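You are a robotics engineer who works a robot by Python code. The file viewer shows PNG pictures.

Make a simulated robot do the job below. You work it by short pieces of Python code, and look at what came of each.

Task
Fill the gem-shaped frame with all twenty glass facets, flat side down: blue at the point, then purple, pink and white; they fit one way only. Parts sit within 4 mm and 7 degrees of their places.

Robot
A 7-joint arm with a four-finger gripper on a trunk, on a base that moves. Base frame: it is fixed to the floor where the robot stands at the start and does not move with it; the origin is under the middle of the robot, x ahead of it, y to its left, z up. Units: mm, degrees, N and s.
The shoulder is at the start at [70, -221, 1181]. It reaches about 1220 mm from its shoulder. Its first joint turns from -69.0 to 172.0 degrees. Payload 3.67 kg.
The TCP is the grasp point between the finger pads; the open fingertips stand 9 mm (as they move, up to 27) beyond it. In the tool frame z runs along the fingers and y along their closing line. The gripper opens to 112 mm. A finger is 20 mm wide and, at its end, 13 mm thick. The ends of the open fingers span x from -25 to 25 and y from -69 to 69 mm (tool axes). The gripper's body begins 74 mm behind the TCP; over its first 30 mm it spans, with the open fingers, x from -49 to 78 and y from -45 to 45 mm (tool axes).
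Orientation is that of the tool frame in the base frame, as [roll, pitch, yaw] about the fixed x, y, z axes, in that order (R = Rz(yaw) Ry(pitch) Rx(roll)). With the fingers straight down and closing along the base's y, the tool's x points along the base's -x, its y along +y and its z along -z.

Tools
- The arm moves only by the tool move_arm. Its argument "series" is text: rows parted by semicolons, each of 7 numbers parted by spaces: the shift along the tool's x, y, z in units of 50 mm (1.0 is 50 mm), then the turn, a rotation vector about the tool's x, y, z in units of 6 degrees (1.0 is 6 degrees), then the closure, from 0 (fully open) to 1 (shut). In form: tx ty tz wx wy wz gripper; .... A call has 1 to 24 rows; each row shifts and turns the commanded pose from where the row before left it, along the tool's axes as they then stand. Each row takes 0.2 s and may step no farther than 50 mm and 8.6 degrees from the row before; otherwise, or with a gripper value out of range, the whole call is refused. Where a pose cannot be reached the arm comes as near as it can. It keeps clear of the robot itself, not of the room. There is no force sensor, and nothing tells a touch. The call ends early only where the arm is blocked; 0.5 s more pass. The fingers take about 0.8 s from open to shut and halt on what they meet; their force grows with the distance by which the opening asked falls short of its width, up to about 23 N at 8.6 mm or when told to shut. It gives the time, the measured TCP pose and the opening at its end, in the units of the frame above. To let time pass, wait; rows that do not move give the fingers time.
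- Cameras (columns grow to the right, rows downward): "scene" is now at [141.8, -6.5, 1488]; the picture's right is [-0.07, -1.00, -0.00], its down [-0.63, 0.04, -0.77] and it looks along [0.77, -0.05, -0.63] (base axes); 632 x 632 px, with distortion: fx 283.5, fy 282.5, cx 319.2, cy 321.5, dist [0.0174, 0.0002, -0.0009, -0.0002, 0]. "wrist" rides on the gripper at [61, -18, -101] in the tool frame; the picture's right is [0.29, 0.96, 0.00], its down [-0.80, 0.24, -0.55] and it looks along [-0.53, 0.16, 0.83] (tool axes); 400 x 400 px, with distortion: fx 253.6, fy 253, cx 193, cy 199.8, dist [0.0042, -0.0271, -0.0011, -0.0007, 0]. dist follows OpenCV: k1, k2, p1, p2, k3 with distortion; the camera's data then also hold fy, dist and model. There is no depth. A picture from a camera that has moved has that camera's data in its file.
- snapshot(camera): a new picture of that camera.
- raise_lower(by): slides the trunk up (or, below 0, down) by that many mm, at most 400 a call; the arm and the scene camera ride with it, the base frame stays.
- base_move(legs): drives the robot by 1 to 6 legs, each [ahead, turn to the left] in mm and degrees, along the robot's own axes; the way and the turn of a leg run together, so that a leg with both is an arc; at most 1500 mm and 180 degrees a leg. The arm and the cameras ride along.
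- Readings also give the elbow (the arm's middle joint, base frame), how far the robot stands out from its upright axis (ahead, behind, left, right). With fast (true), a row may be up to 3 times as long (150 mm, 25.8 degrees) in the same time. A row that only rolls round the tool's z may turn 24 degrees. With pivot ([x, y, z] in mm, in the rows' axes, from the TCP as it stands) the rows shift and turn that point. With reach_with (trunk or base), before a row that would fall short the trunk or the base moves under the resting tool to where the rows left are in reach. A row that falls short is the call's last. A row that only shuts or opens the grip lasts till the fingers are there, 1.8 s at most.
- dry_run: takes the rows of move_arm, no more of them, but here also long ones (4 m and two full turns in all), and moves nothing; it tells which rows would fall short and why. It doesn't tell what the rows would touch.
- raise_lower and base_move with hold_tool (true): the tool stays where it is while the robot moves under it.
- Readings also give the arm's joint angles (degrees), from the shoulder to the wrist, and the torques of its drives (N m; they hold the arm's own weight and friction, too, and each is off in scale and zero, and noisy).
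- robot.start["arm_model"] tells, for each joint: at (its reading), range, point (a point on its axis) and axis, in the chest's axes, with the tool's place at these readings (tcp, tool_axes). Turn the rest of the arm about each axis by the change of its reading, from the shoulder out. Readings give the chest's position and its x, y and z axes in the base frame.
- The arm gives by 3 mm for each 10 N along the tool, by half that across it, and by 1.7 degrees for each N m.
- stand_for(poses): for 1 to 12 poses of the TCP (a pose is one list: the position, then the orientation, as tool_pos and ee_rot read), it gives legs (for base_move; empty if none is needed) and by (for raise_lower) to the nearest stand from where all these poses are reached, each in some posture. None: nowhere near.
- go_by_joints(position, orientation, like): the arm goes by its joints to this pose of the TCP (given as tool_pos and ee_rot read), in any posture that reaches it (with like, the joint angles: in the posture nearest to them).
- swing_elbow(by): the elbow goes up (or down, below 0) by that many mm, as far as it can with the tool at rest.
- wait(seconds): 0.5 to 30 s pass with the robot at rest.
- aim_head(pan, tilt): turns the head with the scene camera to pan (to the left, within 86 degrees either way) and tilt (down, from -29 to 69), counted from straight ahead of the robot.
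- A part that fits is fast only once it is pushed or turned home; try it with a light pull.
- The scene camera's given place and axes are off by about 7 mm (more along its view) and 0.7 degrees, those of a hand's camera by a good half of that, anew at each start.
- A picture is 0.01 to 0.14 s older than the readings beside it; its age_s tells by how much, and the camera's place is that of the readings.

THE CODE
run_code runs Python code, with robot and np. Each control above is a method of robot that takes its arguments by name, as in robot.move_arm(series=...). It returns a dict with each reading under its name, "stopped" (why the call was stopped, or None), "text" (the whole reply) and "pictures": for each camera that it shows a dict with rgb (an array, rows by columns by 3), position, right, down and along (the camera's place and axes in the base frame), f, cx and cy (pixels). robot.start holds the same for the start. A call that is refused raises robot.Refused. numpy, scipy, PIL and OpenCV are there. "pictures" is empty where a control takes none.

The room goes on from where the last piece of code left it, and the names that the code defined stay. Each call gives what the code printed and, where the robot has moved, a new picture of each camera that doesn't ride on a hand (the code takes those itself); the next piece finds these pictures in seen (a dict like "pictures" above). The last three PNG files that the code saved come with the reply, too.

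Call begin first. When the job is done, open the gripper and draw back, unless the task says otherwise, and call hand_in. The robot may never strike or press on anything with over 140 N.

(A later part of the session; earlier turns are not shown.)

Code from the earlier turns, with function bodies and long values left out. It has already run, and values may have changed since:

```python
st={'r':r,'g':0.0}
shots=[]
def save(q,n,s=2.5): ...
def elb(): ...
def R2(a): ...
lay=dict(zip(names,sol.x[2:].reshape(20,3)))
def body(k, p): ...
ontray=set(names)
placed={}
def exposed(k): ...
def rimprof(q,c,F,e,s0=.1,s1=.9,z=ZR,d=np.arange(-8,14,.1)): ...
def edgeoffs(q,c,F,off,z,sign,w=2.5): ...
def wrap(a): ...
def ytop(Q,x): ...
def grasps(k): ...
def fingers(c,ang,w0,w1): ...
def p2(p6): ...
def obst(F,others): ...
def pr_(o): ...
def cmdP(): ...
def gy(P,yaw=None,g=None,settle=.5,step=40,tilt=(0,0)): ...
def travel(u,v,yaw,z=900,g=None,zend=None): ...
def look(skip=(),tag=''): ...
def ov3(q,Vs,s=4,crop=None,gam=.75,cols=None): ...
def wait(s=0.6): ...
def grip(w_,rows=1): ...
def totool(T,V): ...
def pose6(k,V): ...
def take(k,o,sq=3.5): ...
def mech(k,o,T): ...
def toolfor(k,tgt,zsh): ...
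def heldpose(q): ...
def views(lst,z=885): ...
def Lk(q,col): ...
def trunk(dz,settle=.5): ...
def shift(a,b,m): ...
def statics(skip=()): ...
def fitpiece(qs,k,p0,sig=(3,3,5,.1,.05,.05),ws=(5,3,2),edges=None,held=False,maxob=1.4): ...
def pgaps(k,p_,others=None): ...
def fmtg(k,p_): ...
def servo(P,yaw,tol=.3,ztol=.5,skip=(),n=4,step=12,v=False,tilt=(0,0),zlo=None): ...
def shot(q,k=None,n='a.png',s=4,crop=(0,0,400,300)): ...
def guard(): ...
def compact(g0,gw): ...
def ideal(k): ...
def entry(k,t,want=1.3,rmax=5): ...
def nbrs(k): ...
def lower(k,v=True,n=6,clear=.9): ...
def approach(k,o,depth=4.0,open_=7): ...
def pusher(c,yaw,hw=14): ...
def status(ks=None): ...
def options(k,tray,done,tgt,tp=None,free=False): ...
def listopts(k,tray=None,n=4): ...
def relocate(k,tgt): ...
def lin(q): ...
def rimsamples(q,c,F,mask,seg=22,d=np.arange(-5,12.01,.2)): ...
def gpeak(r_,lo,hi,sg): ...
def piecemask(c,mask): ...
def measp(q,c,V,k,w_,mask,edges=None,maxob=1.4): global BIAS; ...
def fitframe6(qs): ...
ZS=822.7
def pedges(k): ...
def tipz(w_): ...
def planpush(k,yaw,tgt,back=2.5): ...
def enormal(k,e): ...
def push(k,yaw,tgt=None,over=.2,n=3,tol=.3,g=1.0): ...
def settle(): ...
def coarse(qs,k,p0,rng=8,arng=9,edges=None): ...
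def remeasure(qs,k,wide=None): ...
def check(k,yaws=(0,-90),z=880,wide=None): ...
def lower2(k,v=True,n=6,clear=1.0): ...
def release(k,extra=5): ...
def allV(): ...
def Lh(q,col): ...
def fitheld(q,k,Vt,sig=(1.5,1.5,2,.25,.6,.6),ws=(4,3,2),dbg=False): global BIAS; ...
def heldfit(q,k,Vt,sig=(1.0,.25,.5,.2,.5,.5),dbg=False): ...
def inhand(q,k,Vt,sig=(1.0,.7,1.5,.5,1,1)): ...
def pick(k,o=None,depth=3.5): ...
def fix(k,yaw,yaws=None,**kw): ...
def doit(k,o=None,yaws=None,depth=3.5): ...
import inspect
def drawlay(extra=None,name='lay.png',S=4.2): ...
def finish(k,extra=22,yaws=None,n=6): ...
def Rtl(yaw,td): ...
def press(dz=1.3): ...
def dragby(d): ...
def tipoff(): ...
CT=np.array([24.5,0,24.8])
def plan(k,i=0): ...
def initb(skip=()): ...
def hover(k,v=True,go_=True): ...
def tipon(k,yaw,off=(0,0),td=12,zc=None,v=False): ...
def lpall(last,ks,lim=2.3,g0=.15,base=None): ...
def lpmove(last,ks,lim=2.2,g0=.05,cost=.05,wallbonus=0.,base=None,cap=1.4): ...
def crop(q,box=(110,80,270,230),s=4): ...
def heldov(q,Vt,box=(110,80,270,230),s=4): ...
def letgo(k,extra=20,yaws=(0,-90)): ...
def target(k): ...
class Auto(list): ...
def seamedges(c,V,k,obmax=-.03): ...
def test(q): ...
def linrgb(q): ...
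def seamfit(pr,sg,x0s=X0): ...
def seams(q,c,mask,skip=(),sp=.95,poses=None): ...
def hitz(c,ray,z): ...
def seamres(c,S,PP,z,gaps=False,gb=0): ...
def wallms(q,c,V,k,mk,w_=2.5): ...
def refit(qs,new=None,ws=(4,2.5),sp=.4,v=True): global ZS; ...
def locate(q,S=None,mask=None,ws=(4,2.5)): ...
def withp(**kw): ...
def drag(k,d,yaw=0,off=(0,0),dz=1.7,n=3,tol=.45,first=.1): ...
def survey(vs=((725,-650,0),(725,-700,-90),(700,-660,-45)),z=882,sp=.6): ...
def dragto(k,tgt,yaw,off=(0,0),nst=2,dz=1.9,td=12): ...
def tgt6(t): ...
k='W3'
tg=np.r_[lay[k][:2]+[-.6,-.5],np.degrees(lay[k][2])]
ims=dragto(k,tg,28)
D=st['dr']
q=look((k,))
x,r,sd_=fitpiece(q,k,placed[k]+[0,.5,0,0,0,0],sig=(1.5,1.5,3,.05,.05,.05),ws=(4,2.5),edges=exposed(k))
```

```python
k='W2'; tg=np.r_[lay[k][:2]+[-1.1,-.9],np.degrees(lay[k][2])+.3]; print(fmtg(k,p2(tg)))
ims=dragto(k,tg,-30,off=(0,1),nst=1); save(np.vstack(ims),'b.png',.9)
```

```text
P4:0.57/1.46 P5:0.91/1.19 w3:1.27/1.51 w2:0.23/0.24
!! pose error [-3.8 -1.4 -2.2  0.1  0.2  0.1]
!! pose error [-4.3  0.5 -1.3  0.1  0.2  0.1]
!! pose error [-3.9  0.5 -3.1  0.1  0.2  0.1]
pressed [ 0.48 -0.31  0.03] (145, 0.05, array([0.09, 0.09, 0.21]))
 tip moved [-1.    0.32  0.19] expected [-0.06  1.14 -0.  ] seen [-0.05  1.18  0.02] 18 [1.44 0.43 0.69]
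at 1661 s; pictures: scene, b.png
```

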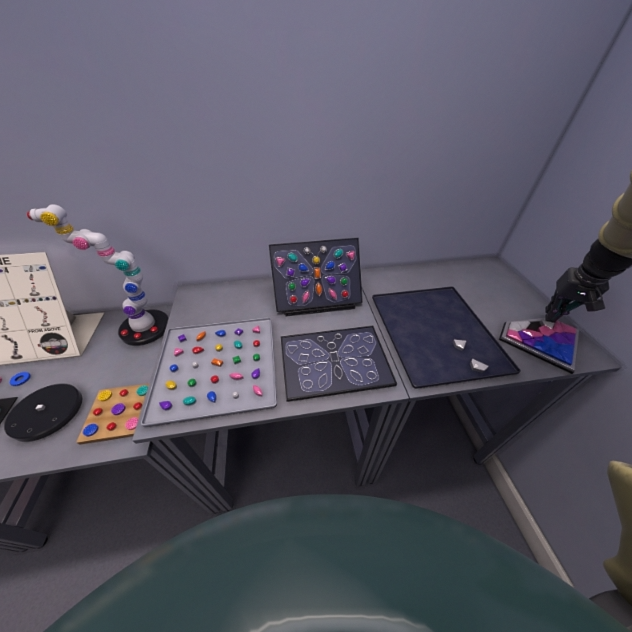

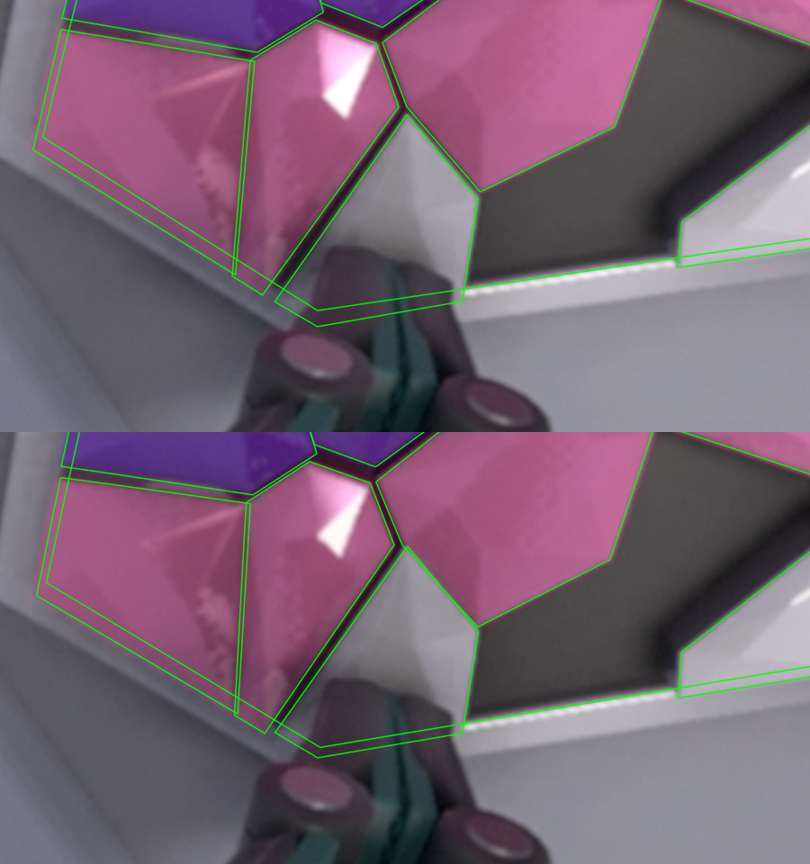

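```python
def more(d):
    D=st['dr']; k=D['k']; qa=shots[-1]; gy(cmdP()+np.r_[d,0],D['yaw']+st['by'],tilt=D['tl'],step=1.2); q=look((k,)); m=(q['T'][0]-qa['T'][0]); pe=placed[k]+np.r_[m[:2],0,0,0,0]
    x,r,sd_=fitpiece(q,k,pe,sig=(1,1,1.5,.05,.05,.05),ws=(4,2.5),edges=exposed(k)) if exposed(k) else (pe,[],0)
    placed[k]=np.r_[x[:3],ZS,0,0]; D['x']=x; print('tool',m.round(2),k,(x[:2]-lay[k][:2]).round(2),'%.1f'%wrap(x[2]-np.degrees(lay[k][2])),len(r)); return q
q=more([0,-1.3])
if (placed['W2'][1]-lay['W2'][1])>-.5: q=more([0,-.85])
tipoff(); survey(((735,-700,0),(735,-715,-90))); status(['W3','W2','P4']); print(lpall('W5',['W5']))
```

```text
tool [ 0.4  -1.14  0.33] W2 [-0.73 -0.81] 0.5 18
!! pose error [-4.7 -0.2 -3.2  0.   0.1 -0.1]
refit n 675 mad 0.06 frame [-0.11  0.   -0.  ] ZS 822.54 gb 0.59 new z/tilt [0. 0. 0.] [0.02 0.03 0.03] moved {'B5': [-0.11, -0.35, -0.45]}
refit n 668 mad 0.06 frame [-0.04  0.   -0.  ] ZS 822.52 gb 0.58 new z/tilt [0. 0. 0.] [0.02 0.03 0.03] moved {}
B4 (-0.2,-0.3) 0.0°; B5 (-1.1,-1.7) -1.3°; B1 (-0.9,0.0) 0.4°; B3 (-1.4,-1.1) -0.6°; B2 (-1.5,-2.0) -1.0°; V1 (-1.2,-2.0) -0.9°; V2 (-2.1,-1.8) -0.8°; V4 (-2.2,-1.1) -0.1°; V3 (-0.8,-0.3) -0.1°; V5 (-1.1,0.4) 0.3°; P3 (0.2,-0.2) -0.0°; P2 (-0.2,-0.5) 0.6°; P5 (-0.8,-1.7) 0.7°; P4 (-2.0,-1.1) 2.4°; P1 (-1.5,0.8) -0.0°; W2 (-0.8,-0.6) 0.9°; W1 (-0.5,0.1) 0.4°; W3 (-1.0,1.1) -0.3°
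W3 [-1.04  1.06] -0.3 ideal [0.73 1.35] W1:-0.38/0.12 P1:1.30/1.38 w3:1.44/1.51
W2 [-0.84 -0.64] 0.9 ideal [ 0.35 -0.97] P4:0.82/1.42 P5:1.32/1.23 w3:0.84/1.39 w2:0.15/0.26
P4 [-1.98 -1.11] 2.4 ideal [-0.87 -1.11] W2:1.42/0.82 P1:2.84/2.41 B3:0.40/-0.16 V4:1.73/0.41 P5:1.51/1.22
(np.float64(1.321540219336162), {'W5': [-0.95, 0.33, -0.14]})
at 1670 s; pictures: scene, a.png
```

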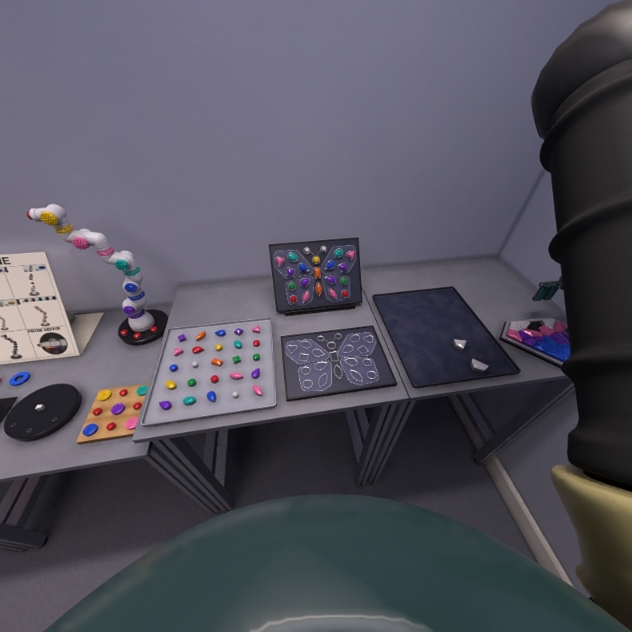

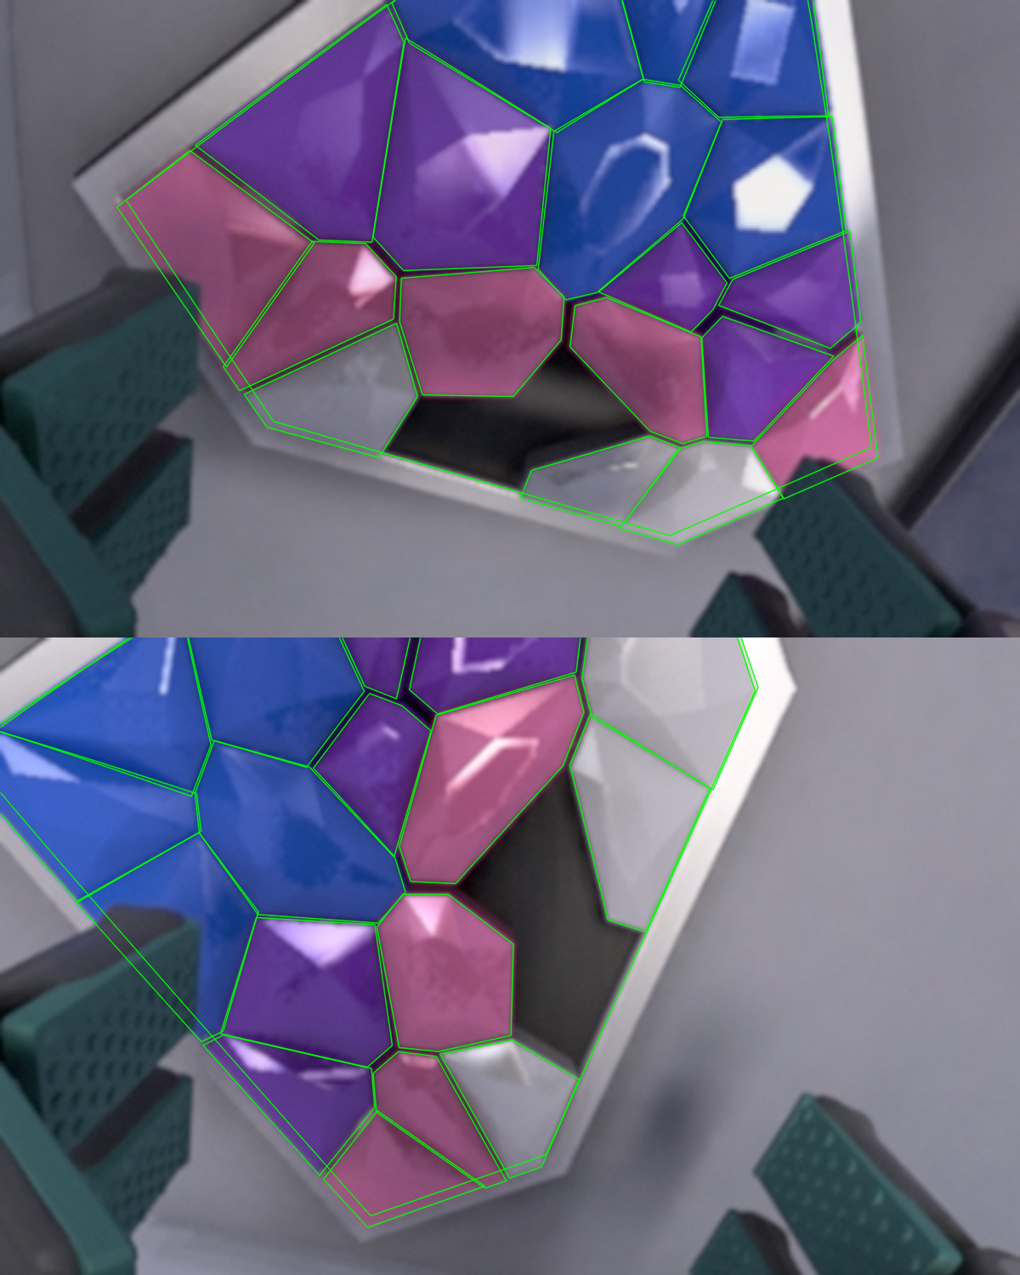

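```python
ZS=822.66
for j in placed: placed[j][3]=ZS
exec(inspect.getsource(refit).replace('1/.1,1/.08,','1/.1,1/.005,')) if False else None
k='W5'; st['fen']={k:lay[k]+[-1.0,.35,np.radians(-.1)]}; t,en=target(k); print(fmtg(k,en)); os_=options(k,ontray,{j:p2(v) for j,v in placed.items()},t); o=[o for o in os_ if abs(o['y1']+91)<3][0]
pick(k,o); qh=shots[-1]; q=hover(k,v=True); print('elbow',elb().round(0))
save(np.hstack([heldov(qh,st['held'][1],(110,70,270,240)),heldov(q,st['held'][1],(110,70,270,240))]),'a.png',1)
save(ov3(q,allV()+[body(k,heldpose(q))],3,(0,0,400,300)),'b.png',.8)
```

```text
P4:1.44/2.64 W2:1.34/1.84 W3:1.44/1.30 w3:1.35/1.38
   W5 e 3 pad w 26.9 m 10.3 pm 4.0 span 39.2 off 0.4 cl 20.0 tin -13.8 h 14.0 y0 -134.2 y1 -91.6 sc 9.6
!! pose error [-4.4 -1.4 -2.5 -0.   0.1  0.1]
!! pose error [-4.1 -0.4 -1.8 -0.   0.1  0.1]
W5 moved [-0.16 -0.07  0.02] 88 0.08 | !! pose error [-4.5  0.7 -2.9 -0.   0.1  0.2]
!! pose error [-5.   0.4 -2.8 -0.1  0.2  0.2]
at grasp [-0.43  0.42 -0.06] (90, 0.07)
closed w 27.1 of 26.9 shift [-0.72  0.39  0.32] 74 0.12 [0.07 0.07 0.38]
!! pose error [-5.2 -0.  -2.  -0.1  0.2  0.2]
lifted w 27.1 slip [ 0.19  0.03 -0.03 -0.38 -0.84 -0.18] 72 0.14 [0.2  0.1  0.41 0.38 0.83 0.52] shoulder z in tool 24.04
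in hand vs grasp model [ 0.27 -0.14  0.17 -0.11 -0.31  0.03] 73 0.16 [0.12 0.07 0.31] | at closing [ 0.23 -0.12  0.01]
target [-1.    0.35] P4:1.44/2.64 W2:1.34/1.84 W3:1.44/1.30 w3:1.35/1.38 | entry [-1.    0.35] P4:1.44/2.64 W2:1.34/1.84 W3:1.44/1.30 w3:1.35/1.38
!! pose error [-6.4 -3.2 -2.5 -0.  -0.   0.1]
!! pose error [-4.5  0.3 -3.7  0.   0.1  0.1]
bias [5.35 0.27 3.52]
!! pose error [-5.2 -0.8 -3.  -0.  -0.   0.1]
   servo [ 746.3 -700.6  863.4] [-0.86 -0.19  0.68] 0.06 n 100 mad 0.11 [0.06 0.08 0.24]
!! pose error [-5.5  0.1 -3.4  0.   0.1  0.1]
   servo [ 746.3 -700.6  863.4] [-0.25 -0.25  0.2 ] 0.07 n 100 mad 0.10 [0.06 0.08 0.24]
slip [ 0.03 -0.03 -0.15 -0.09 -0.19  0.37] 62 {'P4': 1, 'P1': 28, 'W3': 37, 'seams': 34} w 27.0
elbow [ 562. -392. 1407.]
at 1689 s; pictures: scene, h.png, a.png, b.png
```

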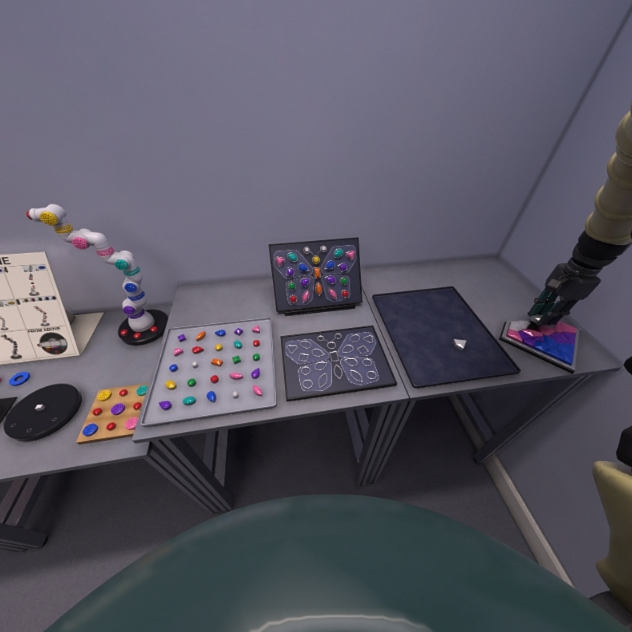

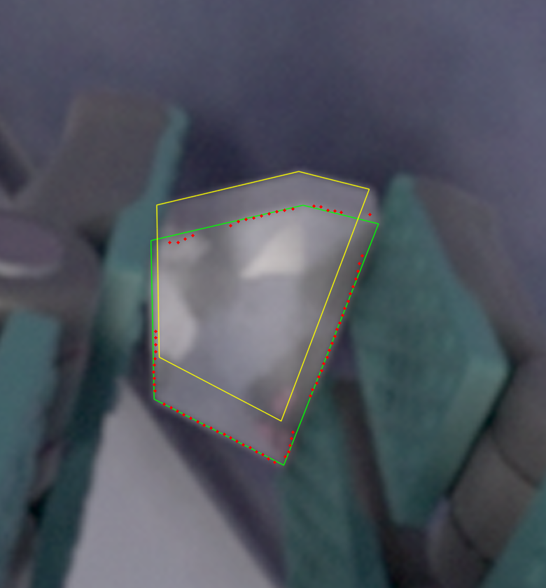

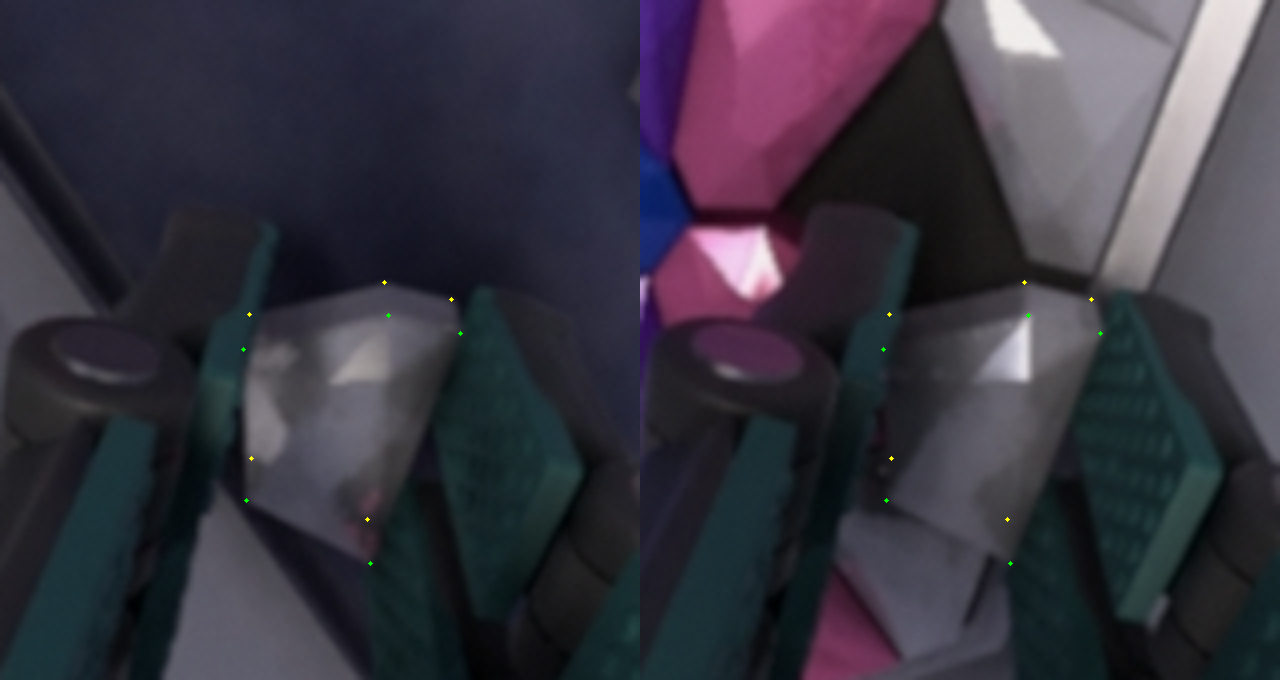

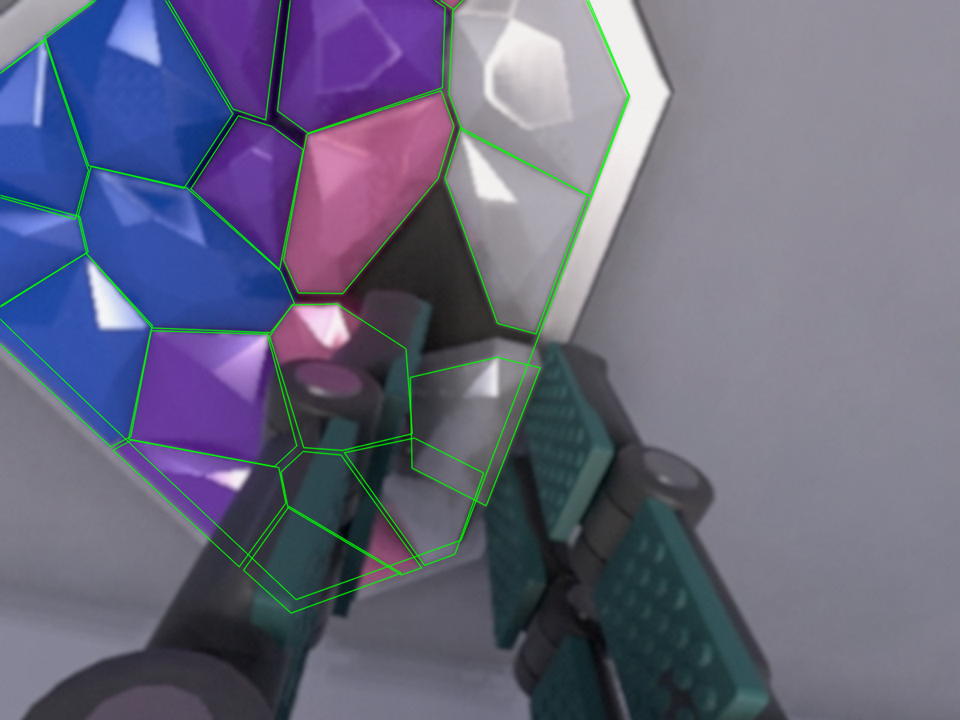

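```python
q0=shots[-1]; q,ok=lower2(k,n=5); print(ok)
save(np.hstack([heldov(q0,st['held'][1],(110,70,270,240)),heldov(q,st['held'][1],(110,70,270,240))]),'a.png',1)
```

```text
obstacle 14 drop 6.6
!! pose error [-4.8  0.2 -2.3  0.   0.1  0.1]
   servo [ 746.3 -700.6  859.7] [ 0.14 -0.21  0.59] 0.02 n 96 mad 0.10 [0.06 0.08 0.25]
!! pose error [-5.9  0.8 -2.7  0.   0.1  0.1]
in mouth [-0.61 -0.15  0.01] slip [-0.07  0.01 -0.13 -0.06 -0.62  0.08] P4:0.78/1.96 W2:1.02/1.50 W3:1.60/1.44 w3:1.98/2.04
True
at 1692 s; pictures: scene, a.png
```

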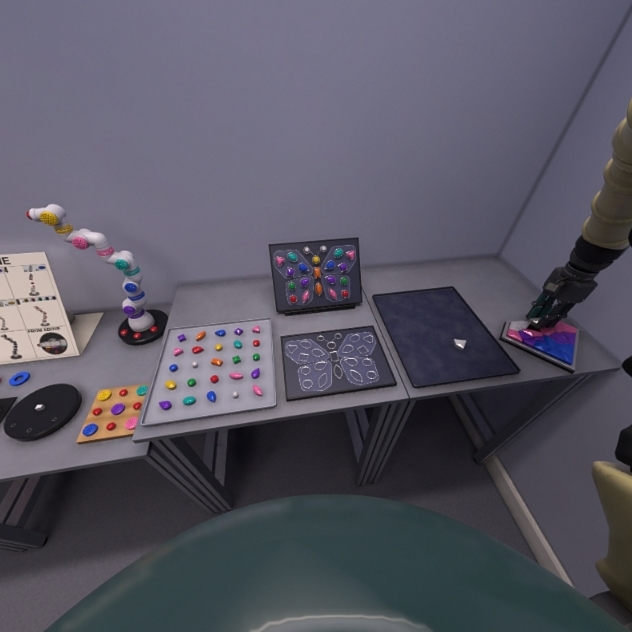

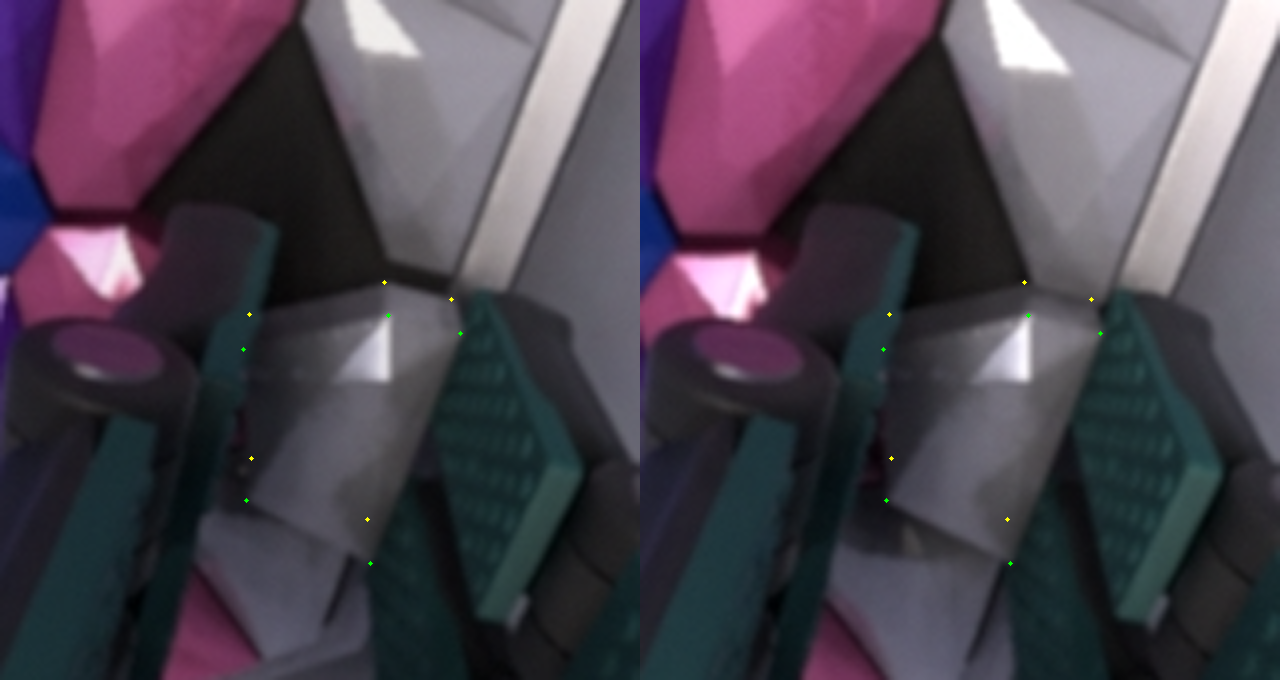

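```python
letgo(k,yaws=(-90,0))
```

```text
tool at opening [ 0.65  0.06 -0.5 ]
!! pose error [-4.8 -0.1 -3.2 -0.   0.1  0.1]
!! pose error [-4.7  1.1 -2.7 -0.2 -0.  -0. ]
   W5 moved [ 0.18 -1.42  2.87] 29
refit n 631 mad 0.06 frame [0. 0. 0.] ZS 822.63 gb 0.59 new z/tilt [-0.02  0.45 -0.6 ] [0.85 2.64 2.7 ] moved {'W5': [0.16, 0.22, 0.8]}
W5 off nominal [-1.3  -1.01] 3.62 deg P4:1.62/1.30 W2:0.96/0.03 W3:2.54/1.72 w3:0.32/2.89
W5 [-1.3  -1.01] 3.6 ideal [ 0.26 -1.11] P4:1.46/1.14 W2:0.96/0.03 W3:2.41/1.59 w3:0.32/2.89
P4 [-1.93 -1.19] 2.5 ideal [-0.82 -1.19] W2:1.23/0.58 W5:1.14/1.46 P1:2.98/2.51 B3:0.33/-0.15 V4:1.57/0.36 P5:0.86/0.52
W2 [-0.96 -0.57] 0.8 ideal [ 0.23 -0.9 ] W5:0.03/0.96 P4:0.58/1.23 P5:0.84/0.60 w3:0.98/1.49 w2:0.29/0.39
W3 [-0.94  0.8 ] -0.5 ideal [0.83 1.08] W1:-0.11/0.37 P1:1.52/1.60 W5:1.59/2.41 w3:1.40/1.35
[(0, 119)]
at 1701 s; pictures: scene, b.png, a.png
```

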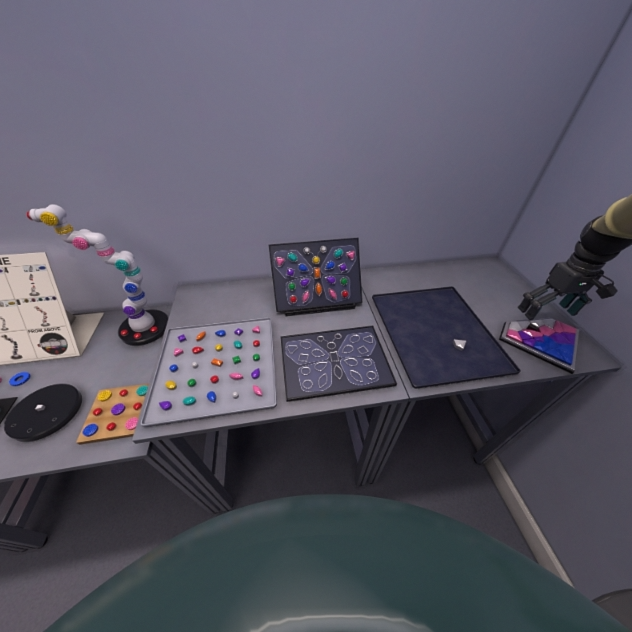

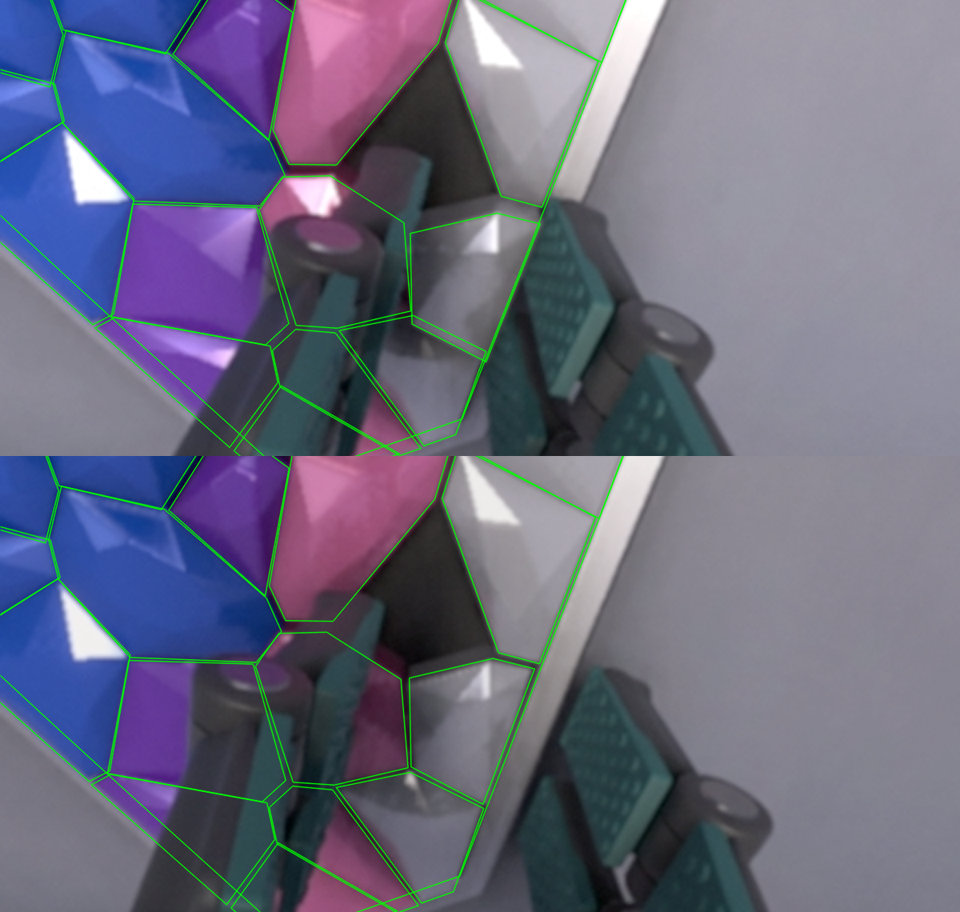

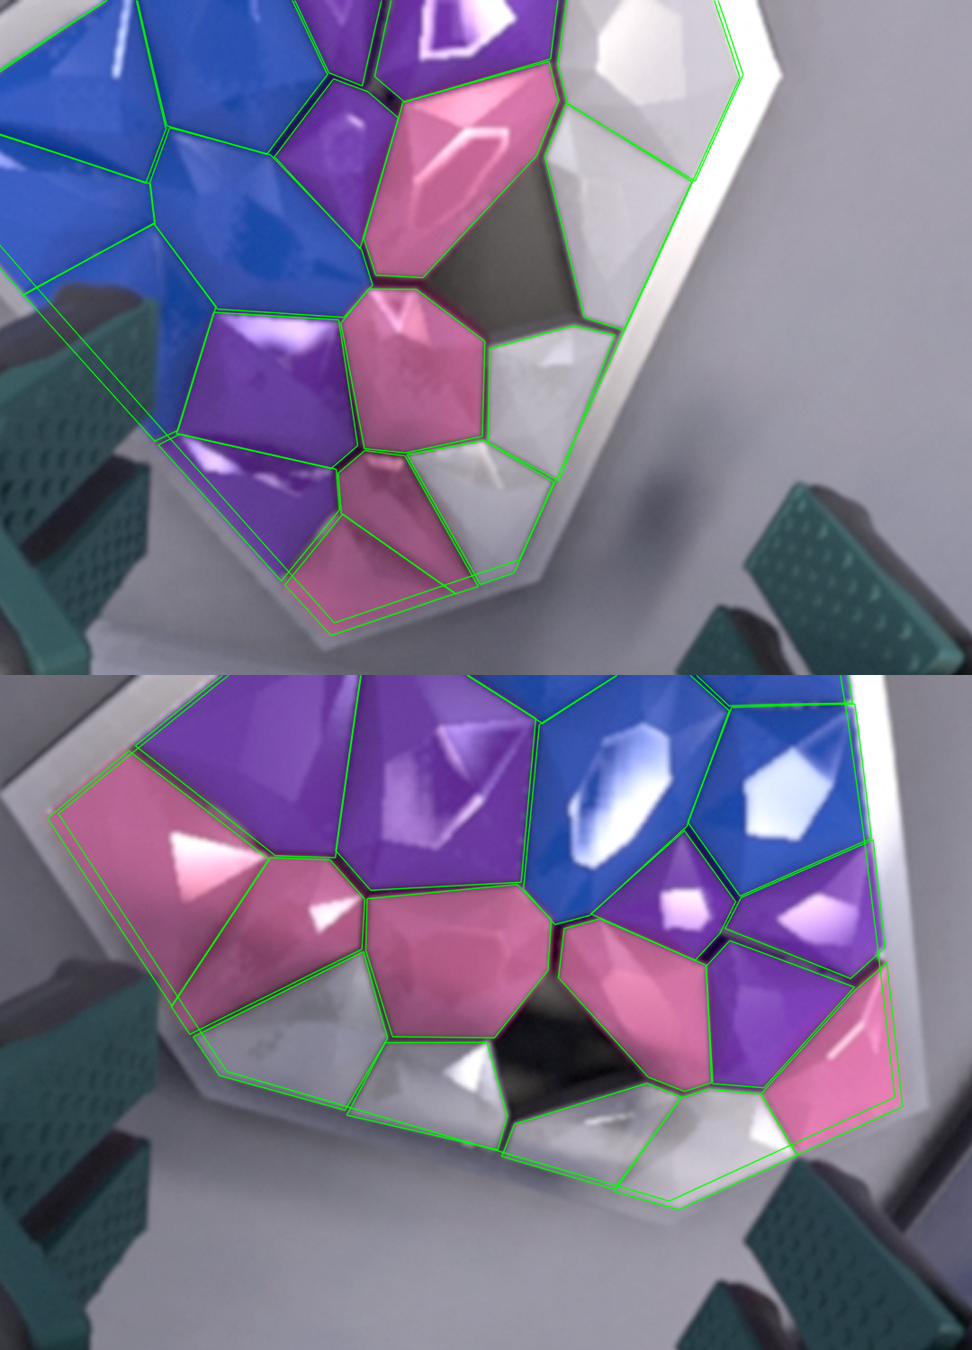

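```python
print(lpall('W4',['W4']))
k='W5'; tg=np.r_[lay[k][:2]+[-.1,-.9],np.degrees(lay[k][2])+.2]; print(fmtg(k,p2(tg)))
ims=dragto(k,tg,10,nst=1); save(np.vstack(ims),'b.png',.9)
```

```text
(np.float64(1.2971782776139948), {'W4': [-1.28, 0.4, -0.33]})
P4:2.01/3.12 W2:0.45/0.82 W3:2.40/2.17 w3:0.31/0.54
!! pose error [-4.5  0.8 -3.4  0.1  0.2 -0.1]
!! pose error [-4.1 -0.1 -2.8  0.   0.4 -0.2]
!! pose error [-5.4  0.5 -1.  -0.   0.2  0.2]
pressed [-0.26  0.41 -0.08] (115, 0.08, array([0.07, 0.1 , 0.18]))
 tip moved [ 1.24 -0.03  0.05] expected [ 0.02 -0.16  0.  ] seen [-0.22  0.28 -0.54] 18 [1.32 0.72 0.67]
at 1709 s; pictures: scene, b.png
```

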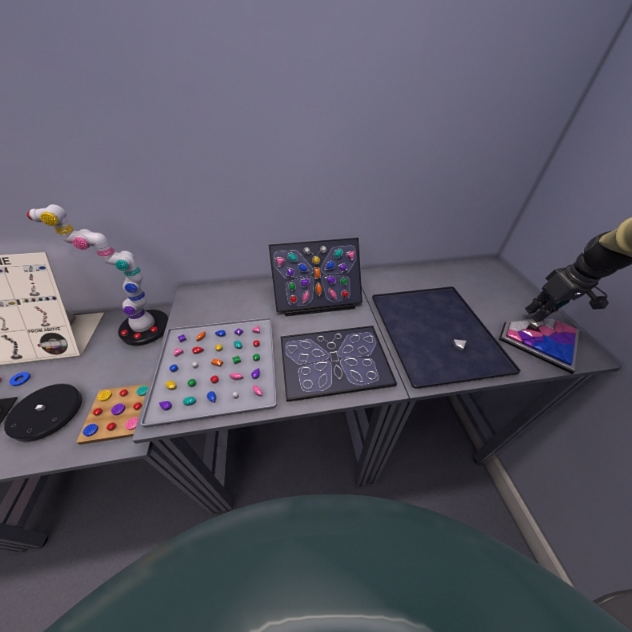

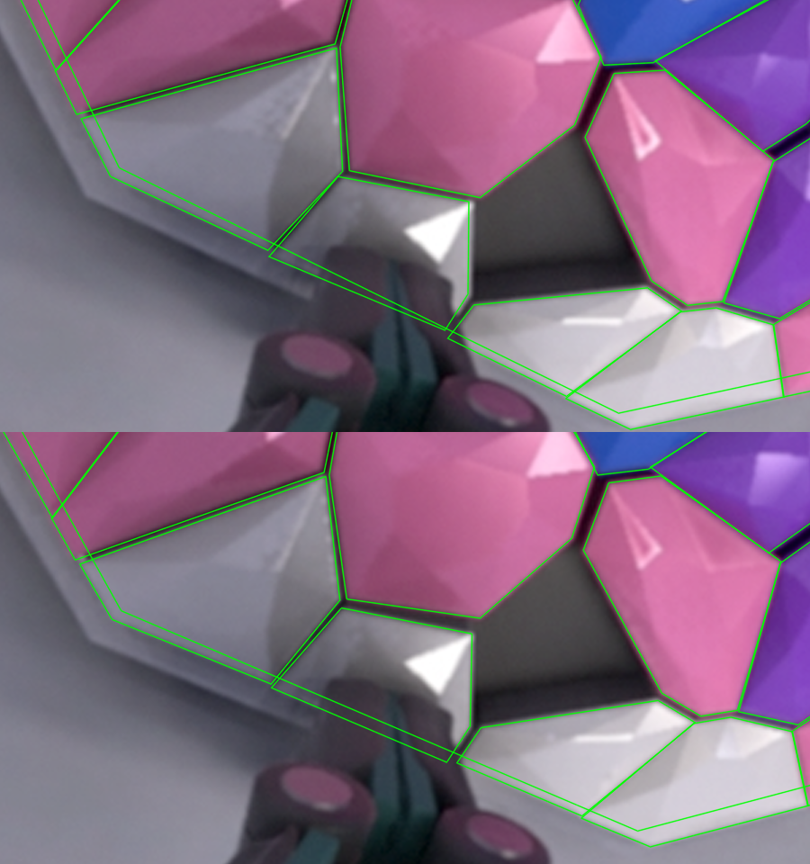

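```python
st['dr']['x']=np.r_[lay['W5'][:2]+[-.1,-1.0],np.degrees(lay['W5'][2]),ZS,0,0]; tipoff()
a=drag('W3',(1.1,-.1),yaw=30); save(a,'b.png',.8)
survey(((735,-690,0),(735,-705,-90),(735,-680,40))); status(['W3','W5','P4','P1']); print(lpall('W4',['W4'])); listopts('W4')
```

```text
!! pose error [-4.4  0.5 -2.7 -0.  -0.  -0.1]
!! pose error [-4.7 -0.9 -2.1 -0.2 -0.   0.2]
!! pose error [-3.1  0.5 -3.5 -0.2 -0.   0.2]
!! pose error [-4.5 -0.1 -1.  -0.4  0.   0.3]
pressed [-0.07  0.42  0.16] (100, 0.19, array([0.06, 0.07, 0.19]))
W3 tool moved [0.98 0.06] want [ 1.1 -0.1]
!! pose error [-4.4 -1.5 -2.6  0.2 -0.   0. ]
!! pose error [-4.8 -0.8 -2.6 -0.1 -0.   0.3]
!! pose error [-4.1 -3.2 -2.3 -0.2 -0.1  0.2]
refit n 970 mad 0.07 frame [0. 0. 0.] ZS 822.60 gb 0.59 new z/tilt [0. 0. 0.] [0.02 0.03 0.03] moved {'B5': [0.27, -0.38, -0.2], 'B3': [-0.09, -0.31, -0.17], 'B2': [0.32, -0.44, -0.11], 'P2': [-0.19, -0.33, 0.16], 'P5': [-0.05, -0.82, 0.07], 'W3': [-0.39, 0.09, 0.18]}
refit n 976 mad 0.07 frame [0. 0. 0.] ZS 822.57 gb 0.59 new z/tilt [0. 0. 0.] [0.02 0.03 0.03] moved {}
B4 (-0.1,-0.4) -0.8°; B5 (-0.8,-1.8) -1.0°; B1 (-0.8,-0.1) -0.1°; B3 (-1.3,-1.3) -0.3°; B2 (-1.2,-2.3) -0.8°; V1 (-1.0,-2.2) -0.8°; V2 (-1.9,-2.1) -0.6°; V4 (-2.1,-1.2) -0.2°; V3 (-0.9,-0.3) 0.1°; V5 (-0.9,0.2) 0.2°; P3 (0.4,-0.4) -0.3°; P2 (-0.3,-0.8) 0.5°; P5 (-0.6,-2.1) 0.5°; P4 (-1.8,-1.5) 2.2°; P1 (-1.4,0.5) -0.2°; W2 (-0.9,-0.9) 0.9°; W1 (-0.5,0.2) 0.3°; W3 (-0.3,0.9) -0.3°; W5 (0.1,-0.8) 0.1°
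W3 [-0.35  0.91] -0.3 ideal [1.42 1.2 ] W1:-0.29/0.17 P1:1.77/1.82 W5:2.25/2.44 w3:0.75/0.81
W5 [ 0.1  -0.81] 0.1 ideal [ 1.67 -0.91] P4:2.28/3.28 W2:0.84/1.25 W3:2.44/2.25 w3:0.14/0.32
P4 [-1.84 -1.48] 2.2 ideal [-0.73 -1.48] W2:1.15/0.63 W5:3.28/2.28 P1:2.92/2.51 B3:0.43/-0.02 V4:1.67/0.42 P5:1.50/1.23
P1 [-1.36  0.47] -0.2 ideal [-0.08  0.8 ] V1:0.41/0.17 B3:1.76/1.60 P4:2.51/2.92 W3:1.82/1.77 W1:1.29/1.34 V5:0.15/0.41
(np.float64(1.6821834798579458), {'W4': [-0.66, -0.17, -0.15]})
   W4 e 1 pad w 29.2 m 14.3 pm 4.0 span 32.8 off 5.2 cl 20.0 tin 61.3 h 14.0 y0 138.4 y1 -53.7 sc 9.8
   W4 e 2 pad w 29.5 m 14.4 pm 4.0 span 32.5 off -5.4 cl 20.0 tin 63.6 h 14.0 y0 74.5 y1 -117.6 sc 9.5
   W4 e 2 pad w 29.5 m 14.4 pm 4.0 span 32.5 off -5.4 cl 20.0 tin 63.6 h 14.0 y0 -105.5 y1 62.4 sc 9.5
   W4 e 1 pad w 29.2 m 14.3 pm 4.0 span 32.8 off 5.2 cl 20.0 tin 61.3 h 14.0 y0 -41.6 y1 126.3 sc 9.4
at 1734 s; pictures: scene, b.png, a.png
```

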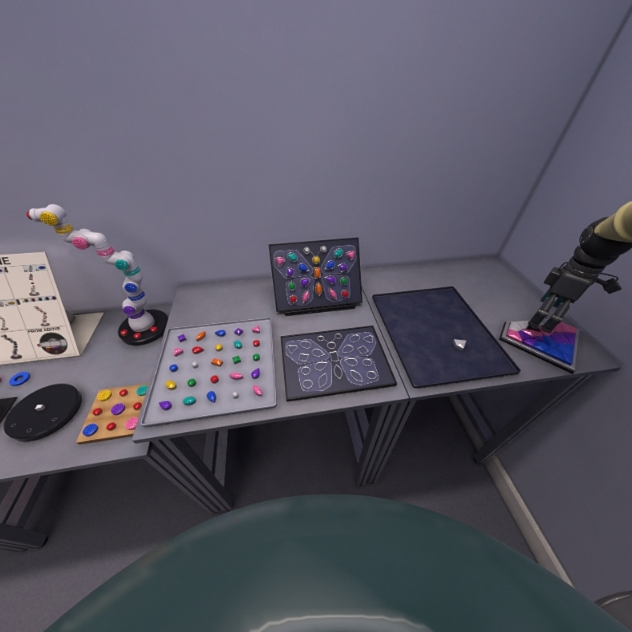

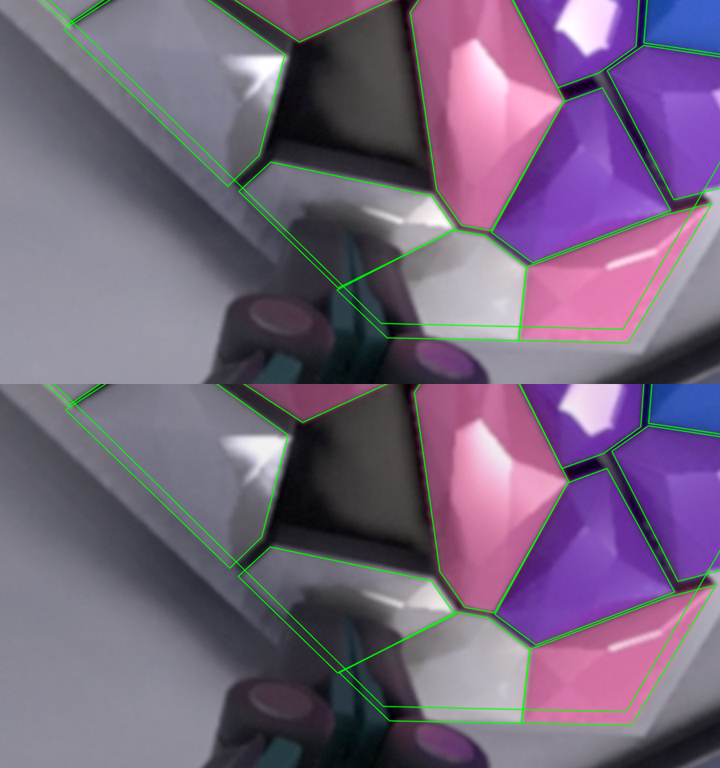

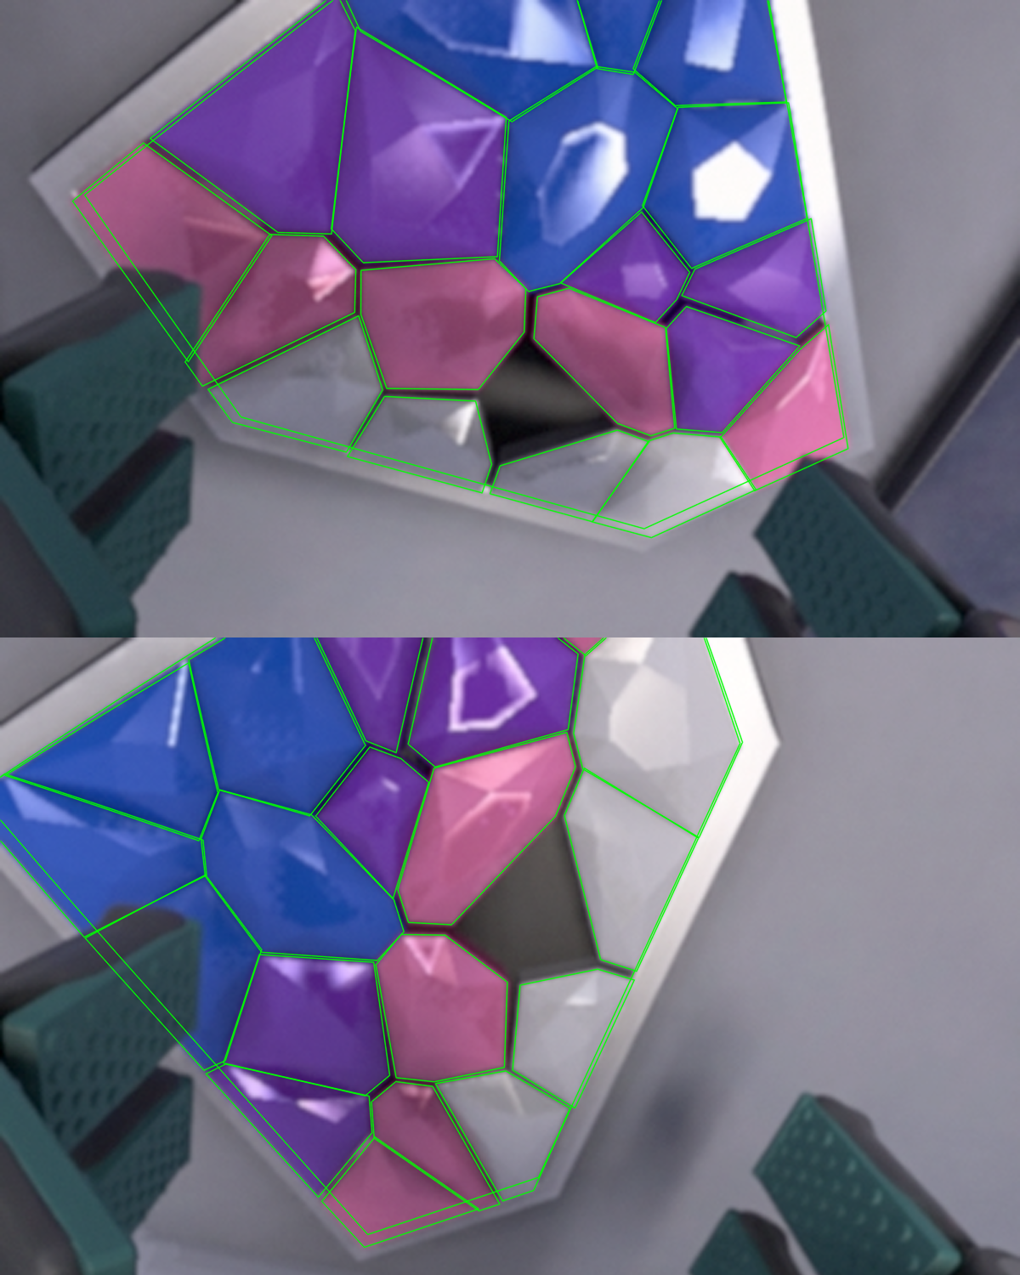

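```python
ZS=822.66
for j in placed: placed[j][3]=ZS
k='W4'; st['fen']={k:lay[k]+[-.66,-.17,np.radians(-.15)]}; t,en=target(k); print(fmtg(k,en)); os_=options(k,ontray,{j:p2(v) for j,v in placed.items()},t); o=[o for o in os_ if abs(o['y1']-62)<3][0]
pick(k,o); qh=shots[-1]; q=hover(k,v=True); print('elbow',elb().round(0))
save(np.hstack([heldov(qh,st['held'][1],(110,70,270,240)),heldov(q,st['held'][1],(110,70,270,240))]),'a.png',1)
save(ov3(q,allV()+[body(k,heldpose(q))],3,(0,0,400,300)),'b.png',.8)
```

```text
W5:1.68/1.81 W3:1.68/1.69 P1:1.84/1.68 P4:2.14/2.90
   W4 e 2 pad w 29.5 m 14.4 pm 4.0 span 32.5 off -5.4 cl 20.0 tin 63.6 h 14.0 y0 -105.5 y1 61.8 sc 9.5
!! pose error [-6.   0.5 -2.7 -0.1 -0.1 -0.3]
!! pose error [-6.5 -0.3 -2.8 -0.1  0.  -0.2]
W4 moved [-0.35 -1.   -0.19] 77 0.11 | !! pose error [-4.3  0.2 -3.9 -0.1  0.  -0.2]
!! pose error [-5.1  0.7 -4.2 -0.1 -0.1 -0.3]
!! pose error [-4.9  0.1 -3.3 -0.  -0.1  0. ]
!! pose error [-5.4 -1.2 -2.5 -0.1  0.1 -0.2]
at grasp [-0.53 -0.54  0.7 ] (0, 0)
closed w 29.7 of 29.5 shift [0.04 0.86 0.29] 78 0.1 [0.06 0.08 0.34]
!! pose error [-6.3  0.8 -3.7 -0.2  0.2 -0.3]
lifted w 29.7 slip [-0.15 -0.   -0.46 -0.01 -1.1  -0.41] 62 0.13 [0.24 0.13 0.43 0.4  0.78 0.61] shoulder z in tool 23.36
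in hand vs grasp model [-0.93 -0.27  0.12 -0.04 -0.37 -0.25] 62 0.13 [0.13 0.08 0.31] | at closing [-0.84 -0.29  0.  ]
target [-0.66 -0.17] W5:1.68/1.81 W3:1.68/1.69 P1:1.84/1.68 P4:2.14/2.90 | entry [-0.66 -0.17] W5:1.68/1.81 W3:1.68/1.69 P1:1.84/1.68 P4:2.14/2.90
!! pose error [-5.7 -1.2 -2.9 -0.2 -0.2  0. ]
!! pose error [-5.4 -1.  -3.  -0.2 -0.2  0. ]
bias [5.39 0.95 3.26]
!! pose error [-4.  -1.4 -2.5 -0.2 -0.2 -0. ]
   servo [ 733.2 -681.1  863.1] [0.58 0.77 0.95] -0.02 n 54 mad 0.12 [0.09 0.11 0.25]
!! pose error [-5.8 -1.1 -3.5 -0.2 -0.2 -0. ]
   servo [ 733.2 -681.1  863.1] [ 0.17  0.49 -0.48] -0.02 n 48 mad 0.09 [0.09 0.1  0.24]
slip [ 0.53  0.13 -1.51  0.09 -0.54 -0.98] 26 {'P4': 4, 'W5': 3, 'seams': 41} w 29.7
elbow [ 416. -554. 1424.]
at 1764 s; pictures: scene, h.png, a.png, b.png
```

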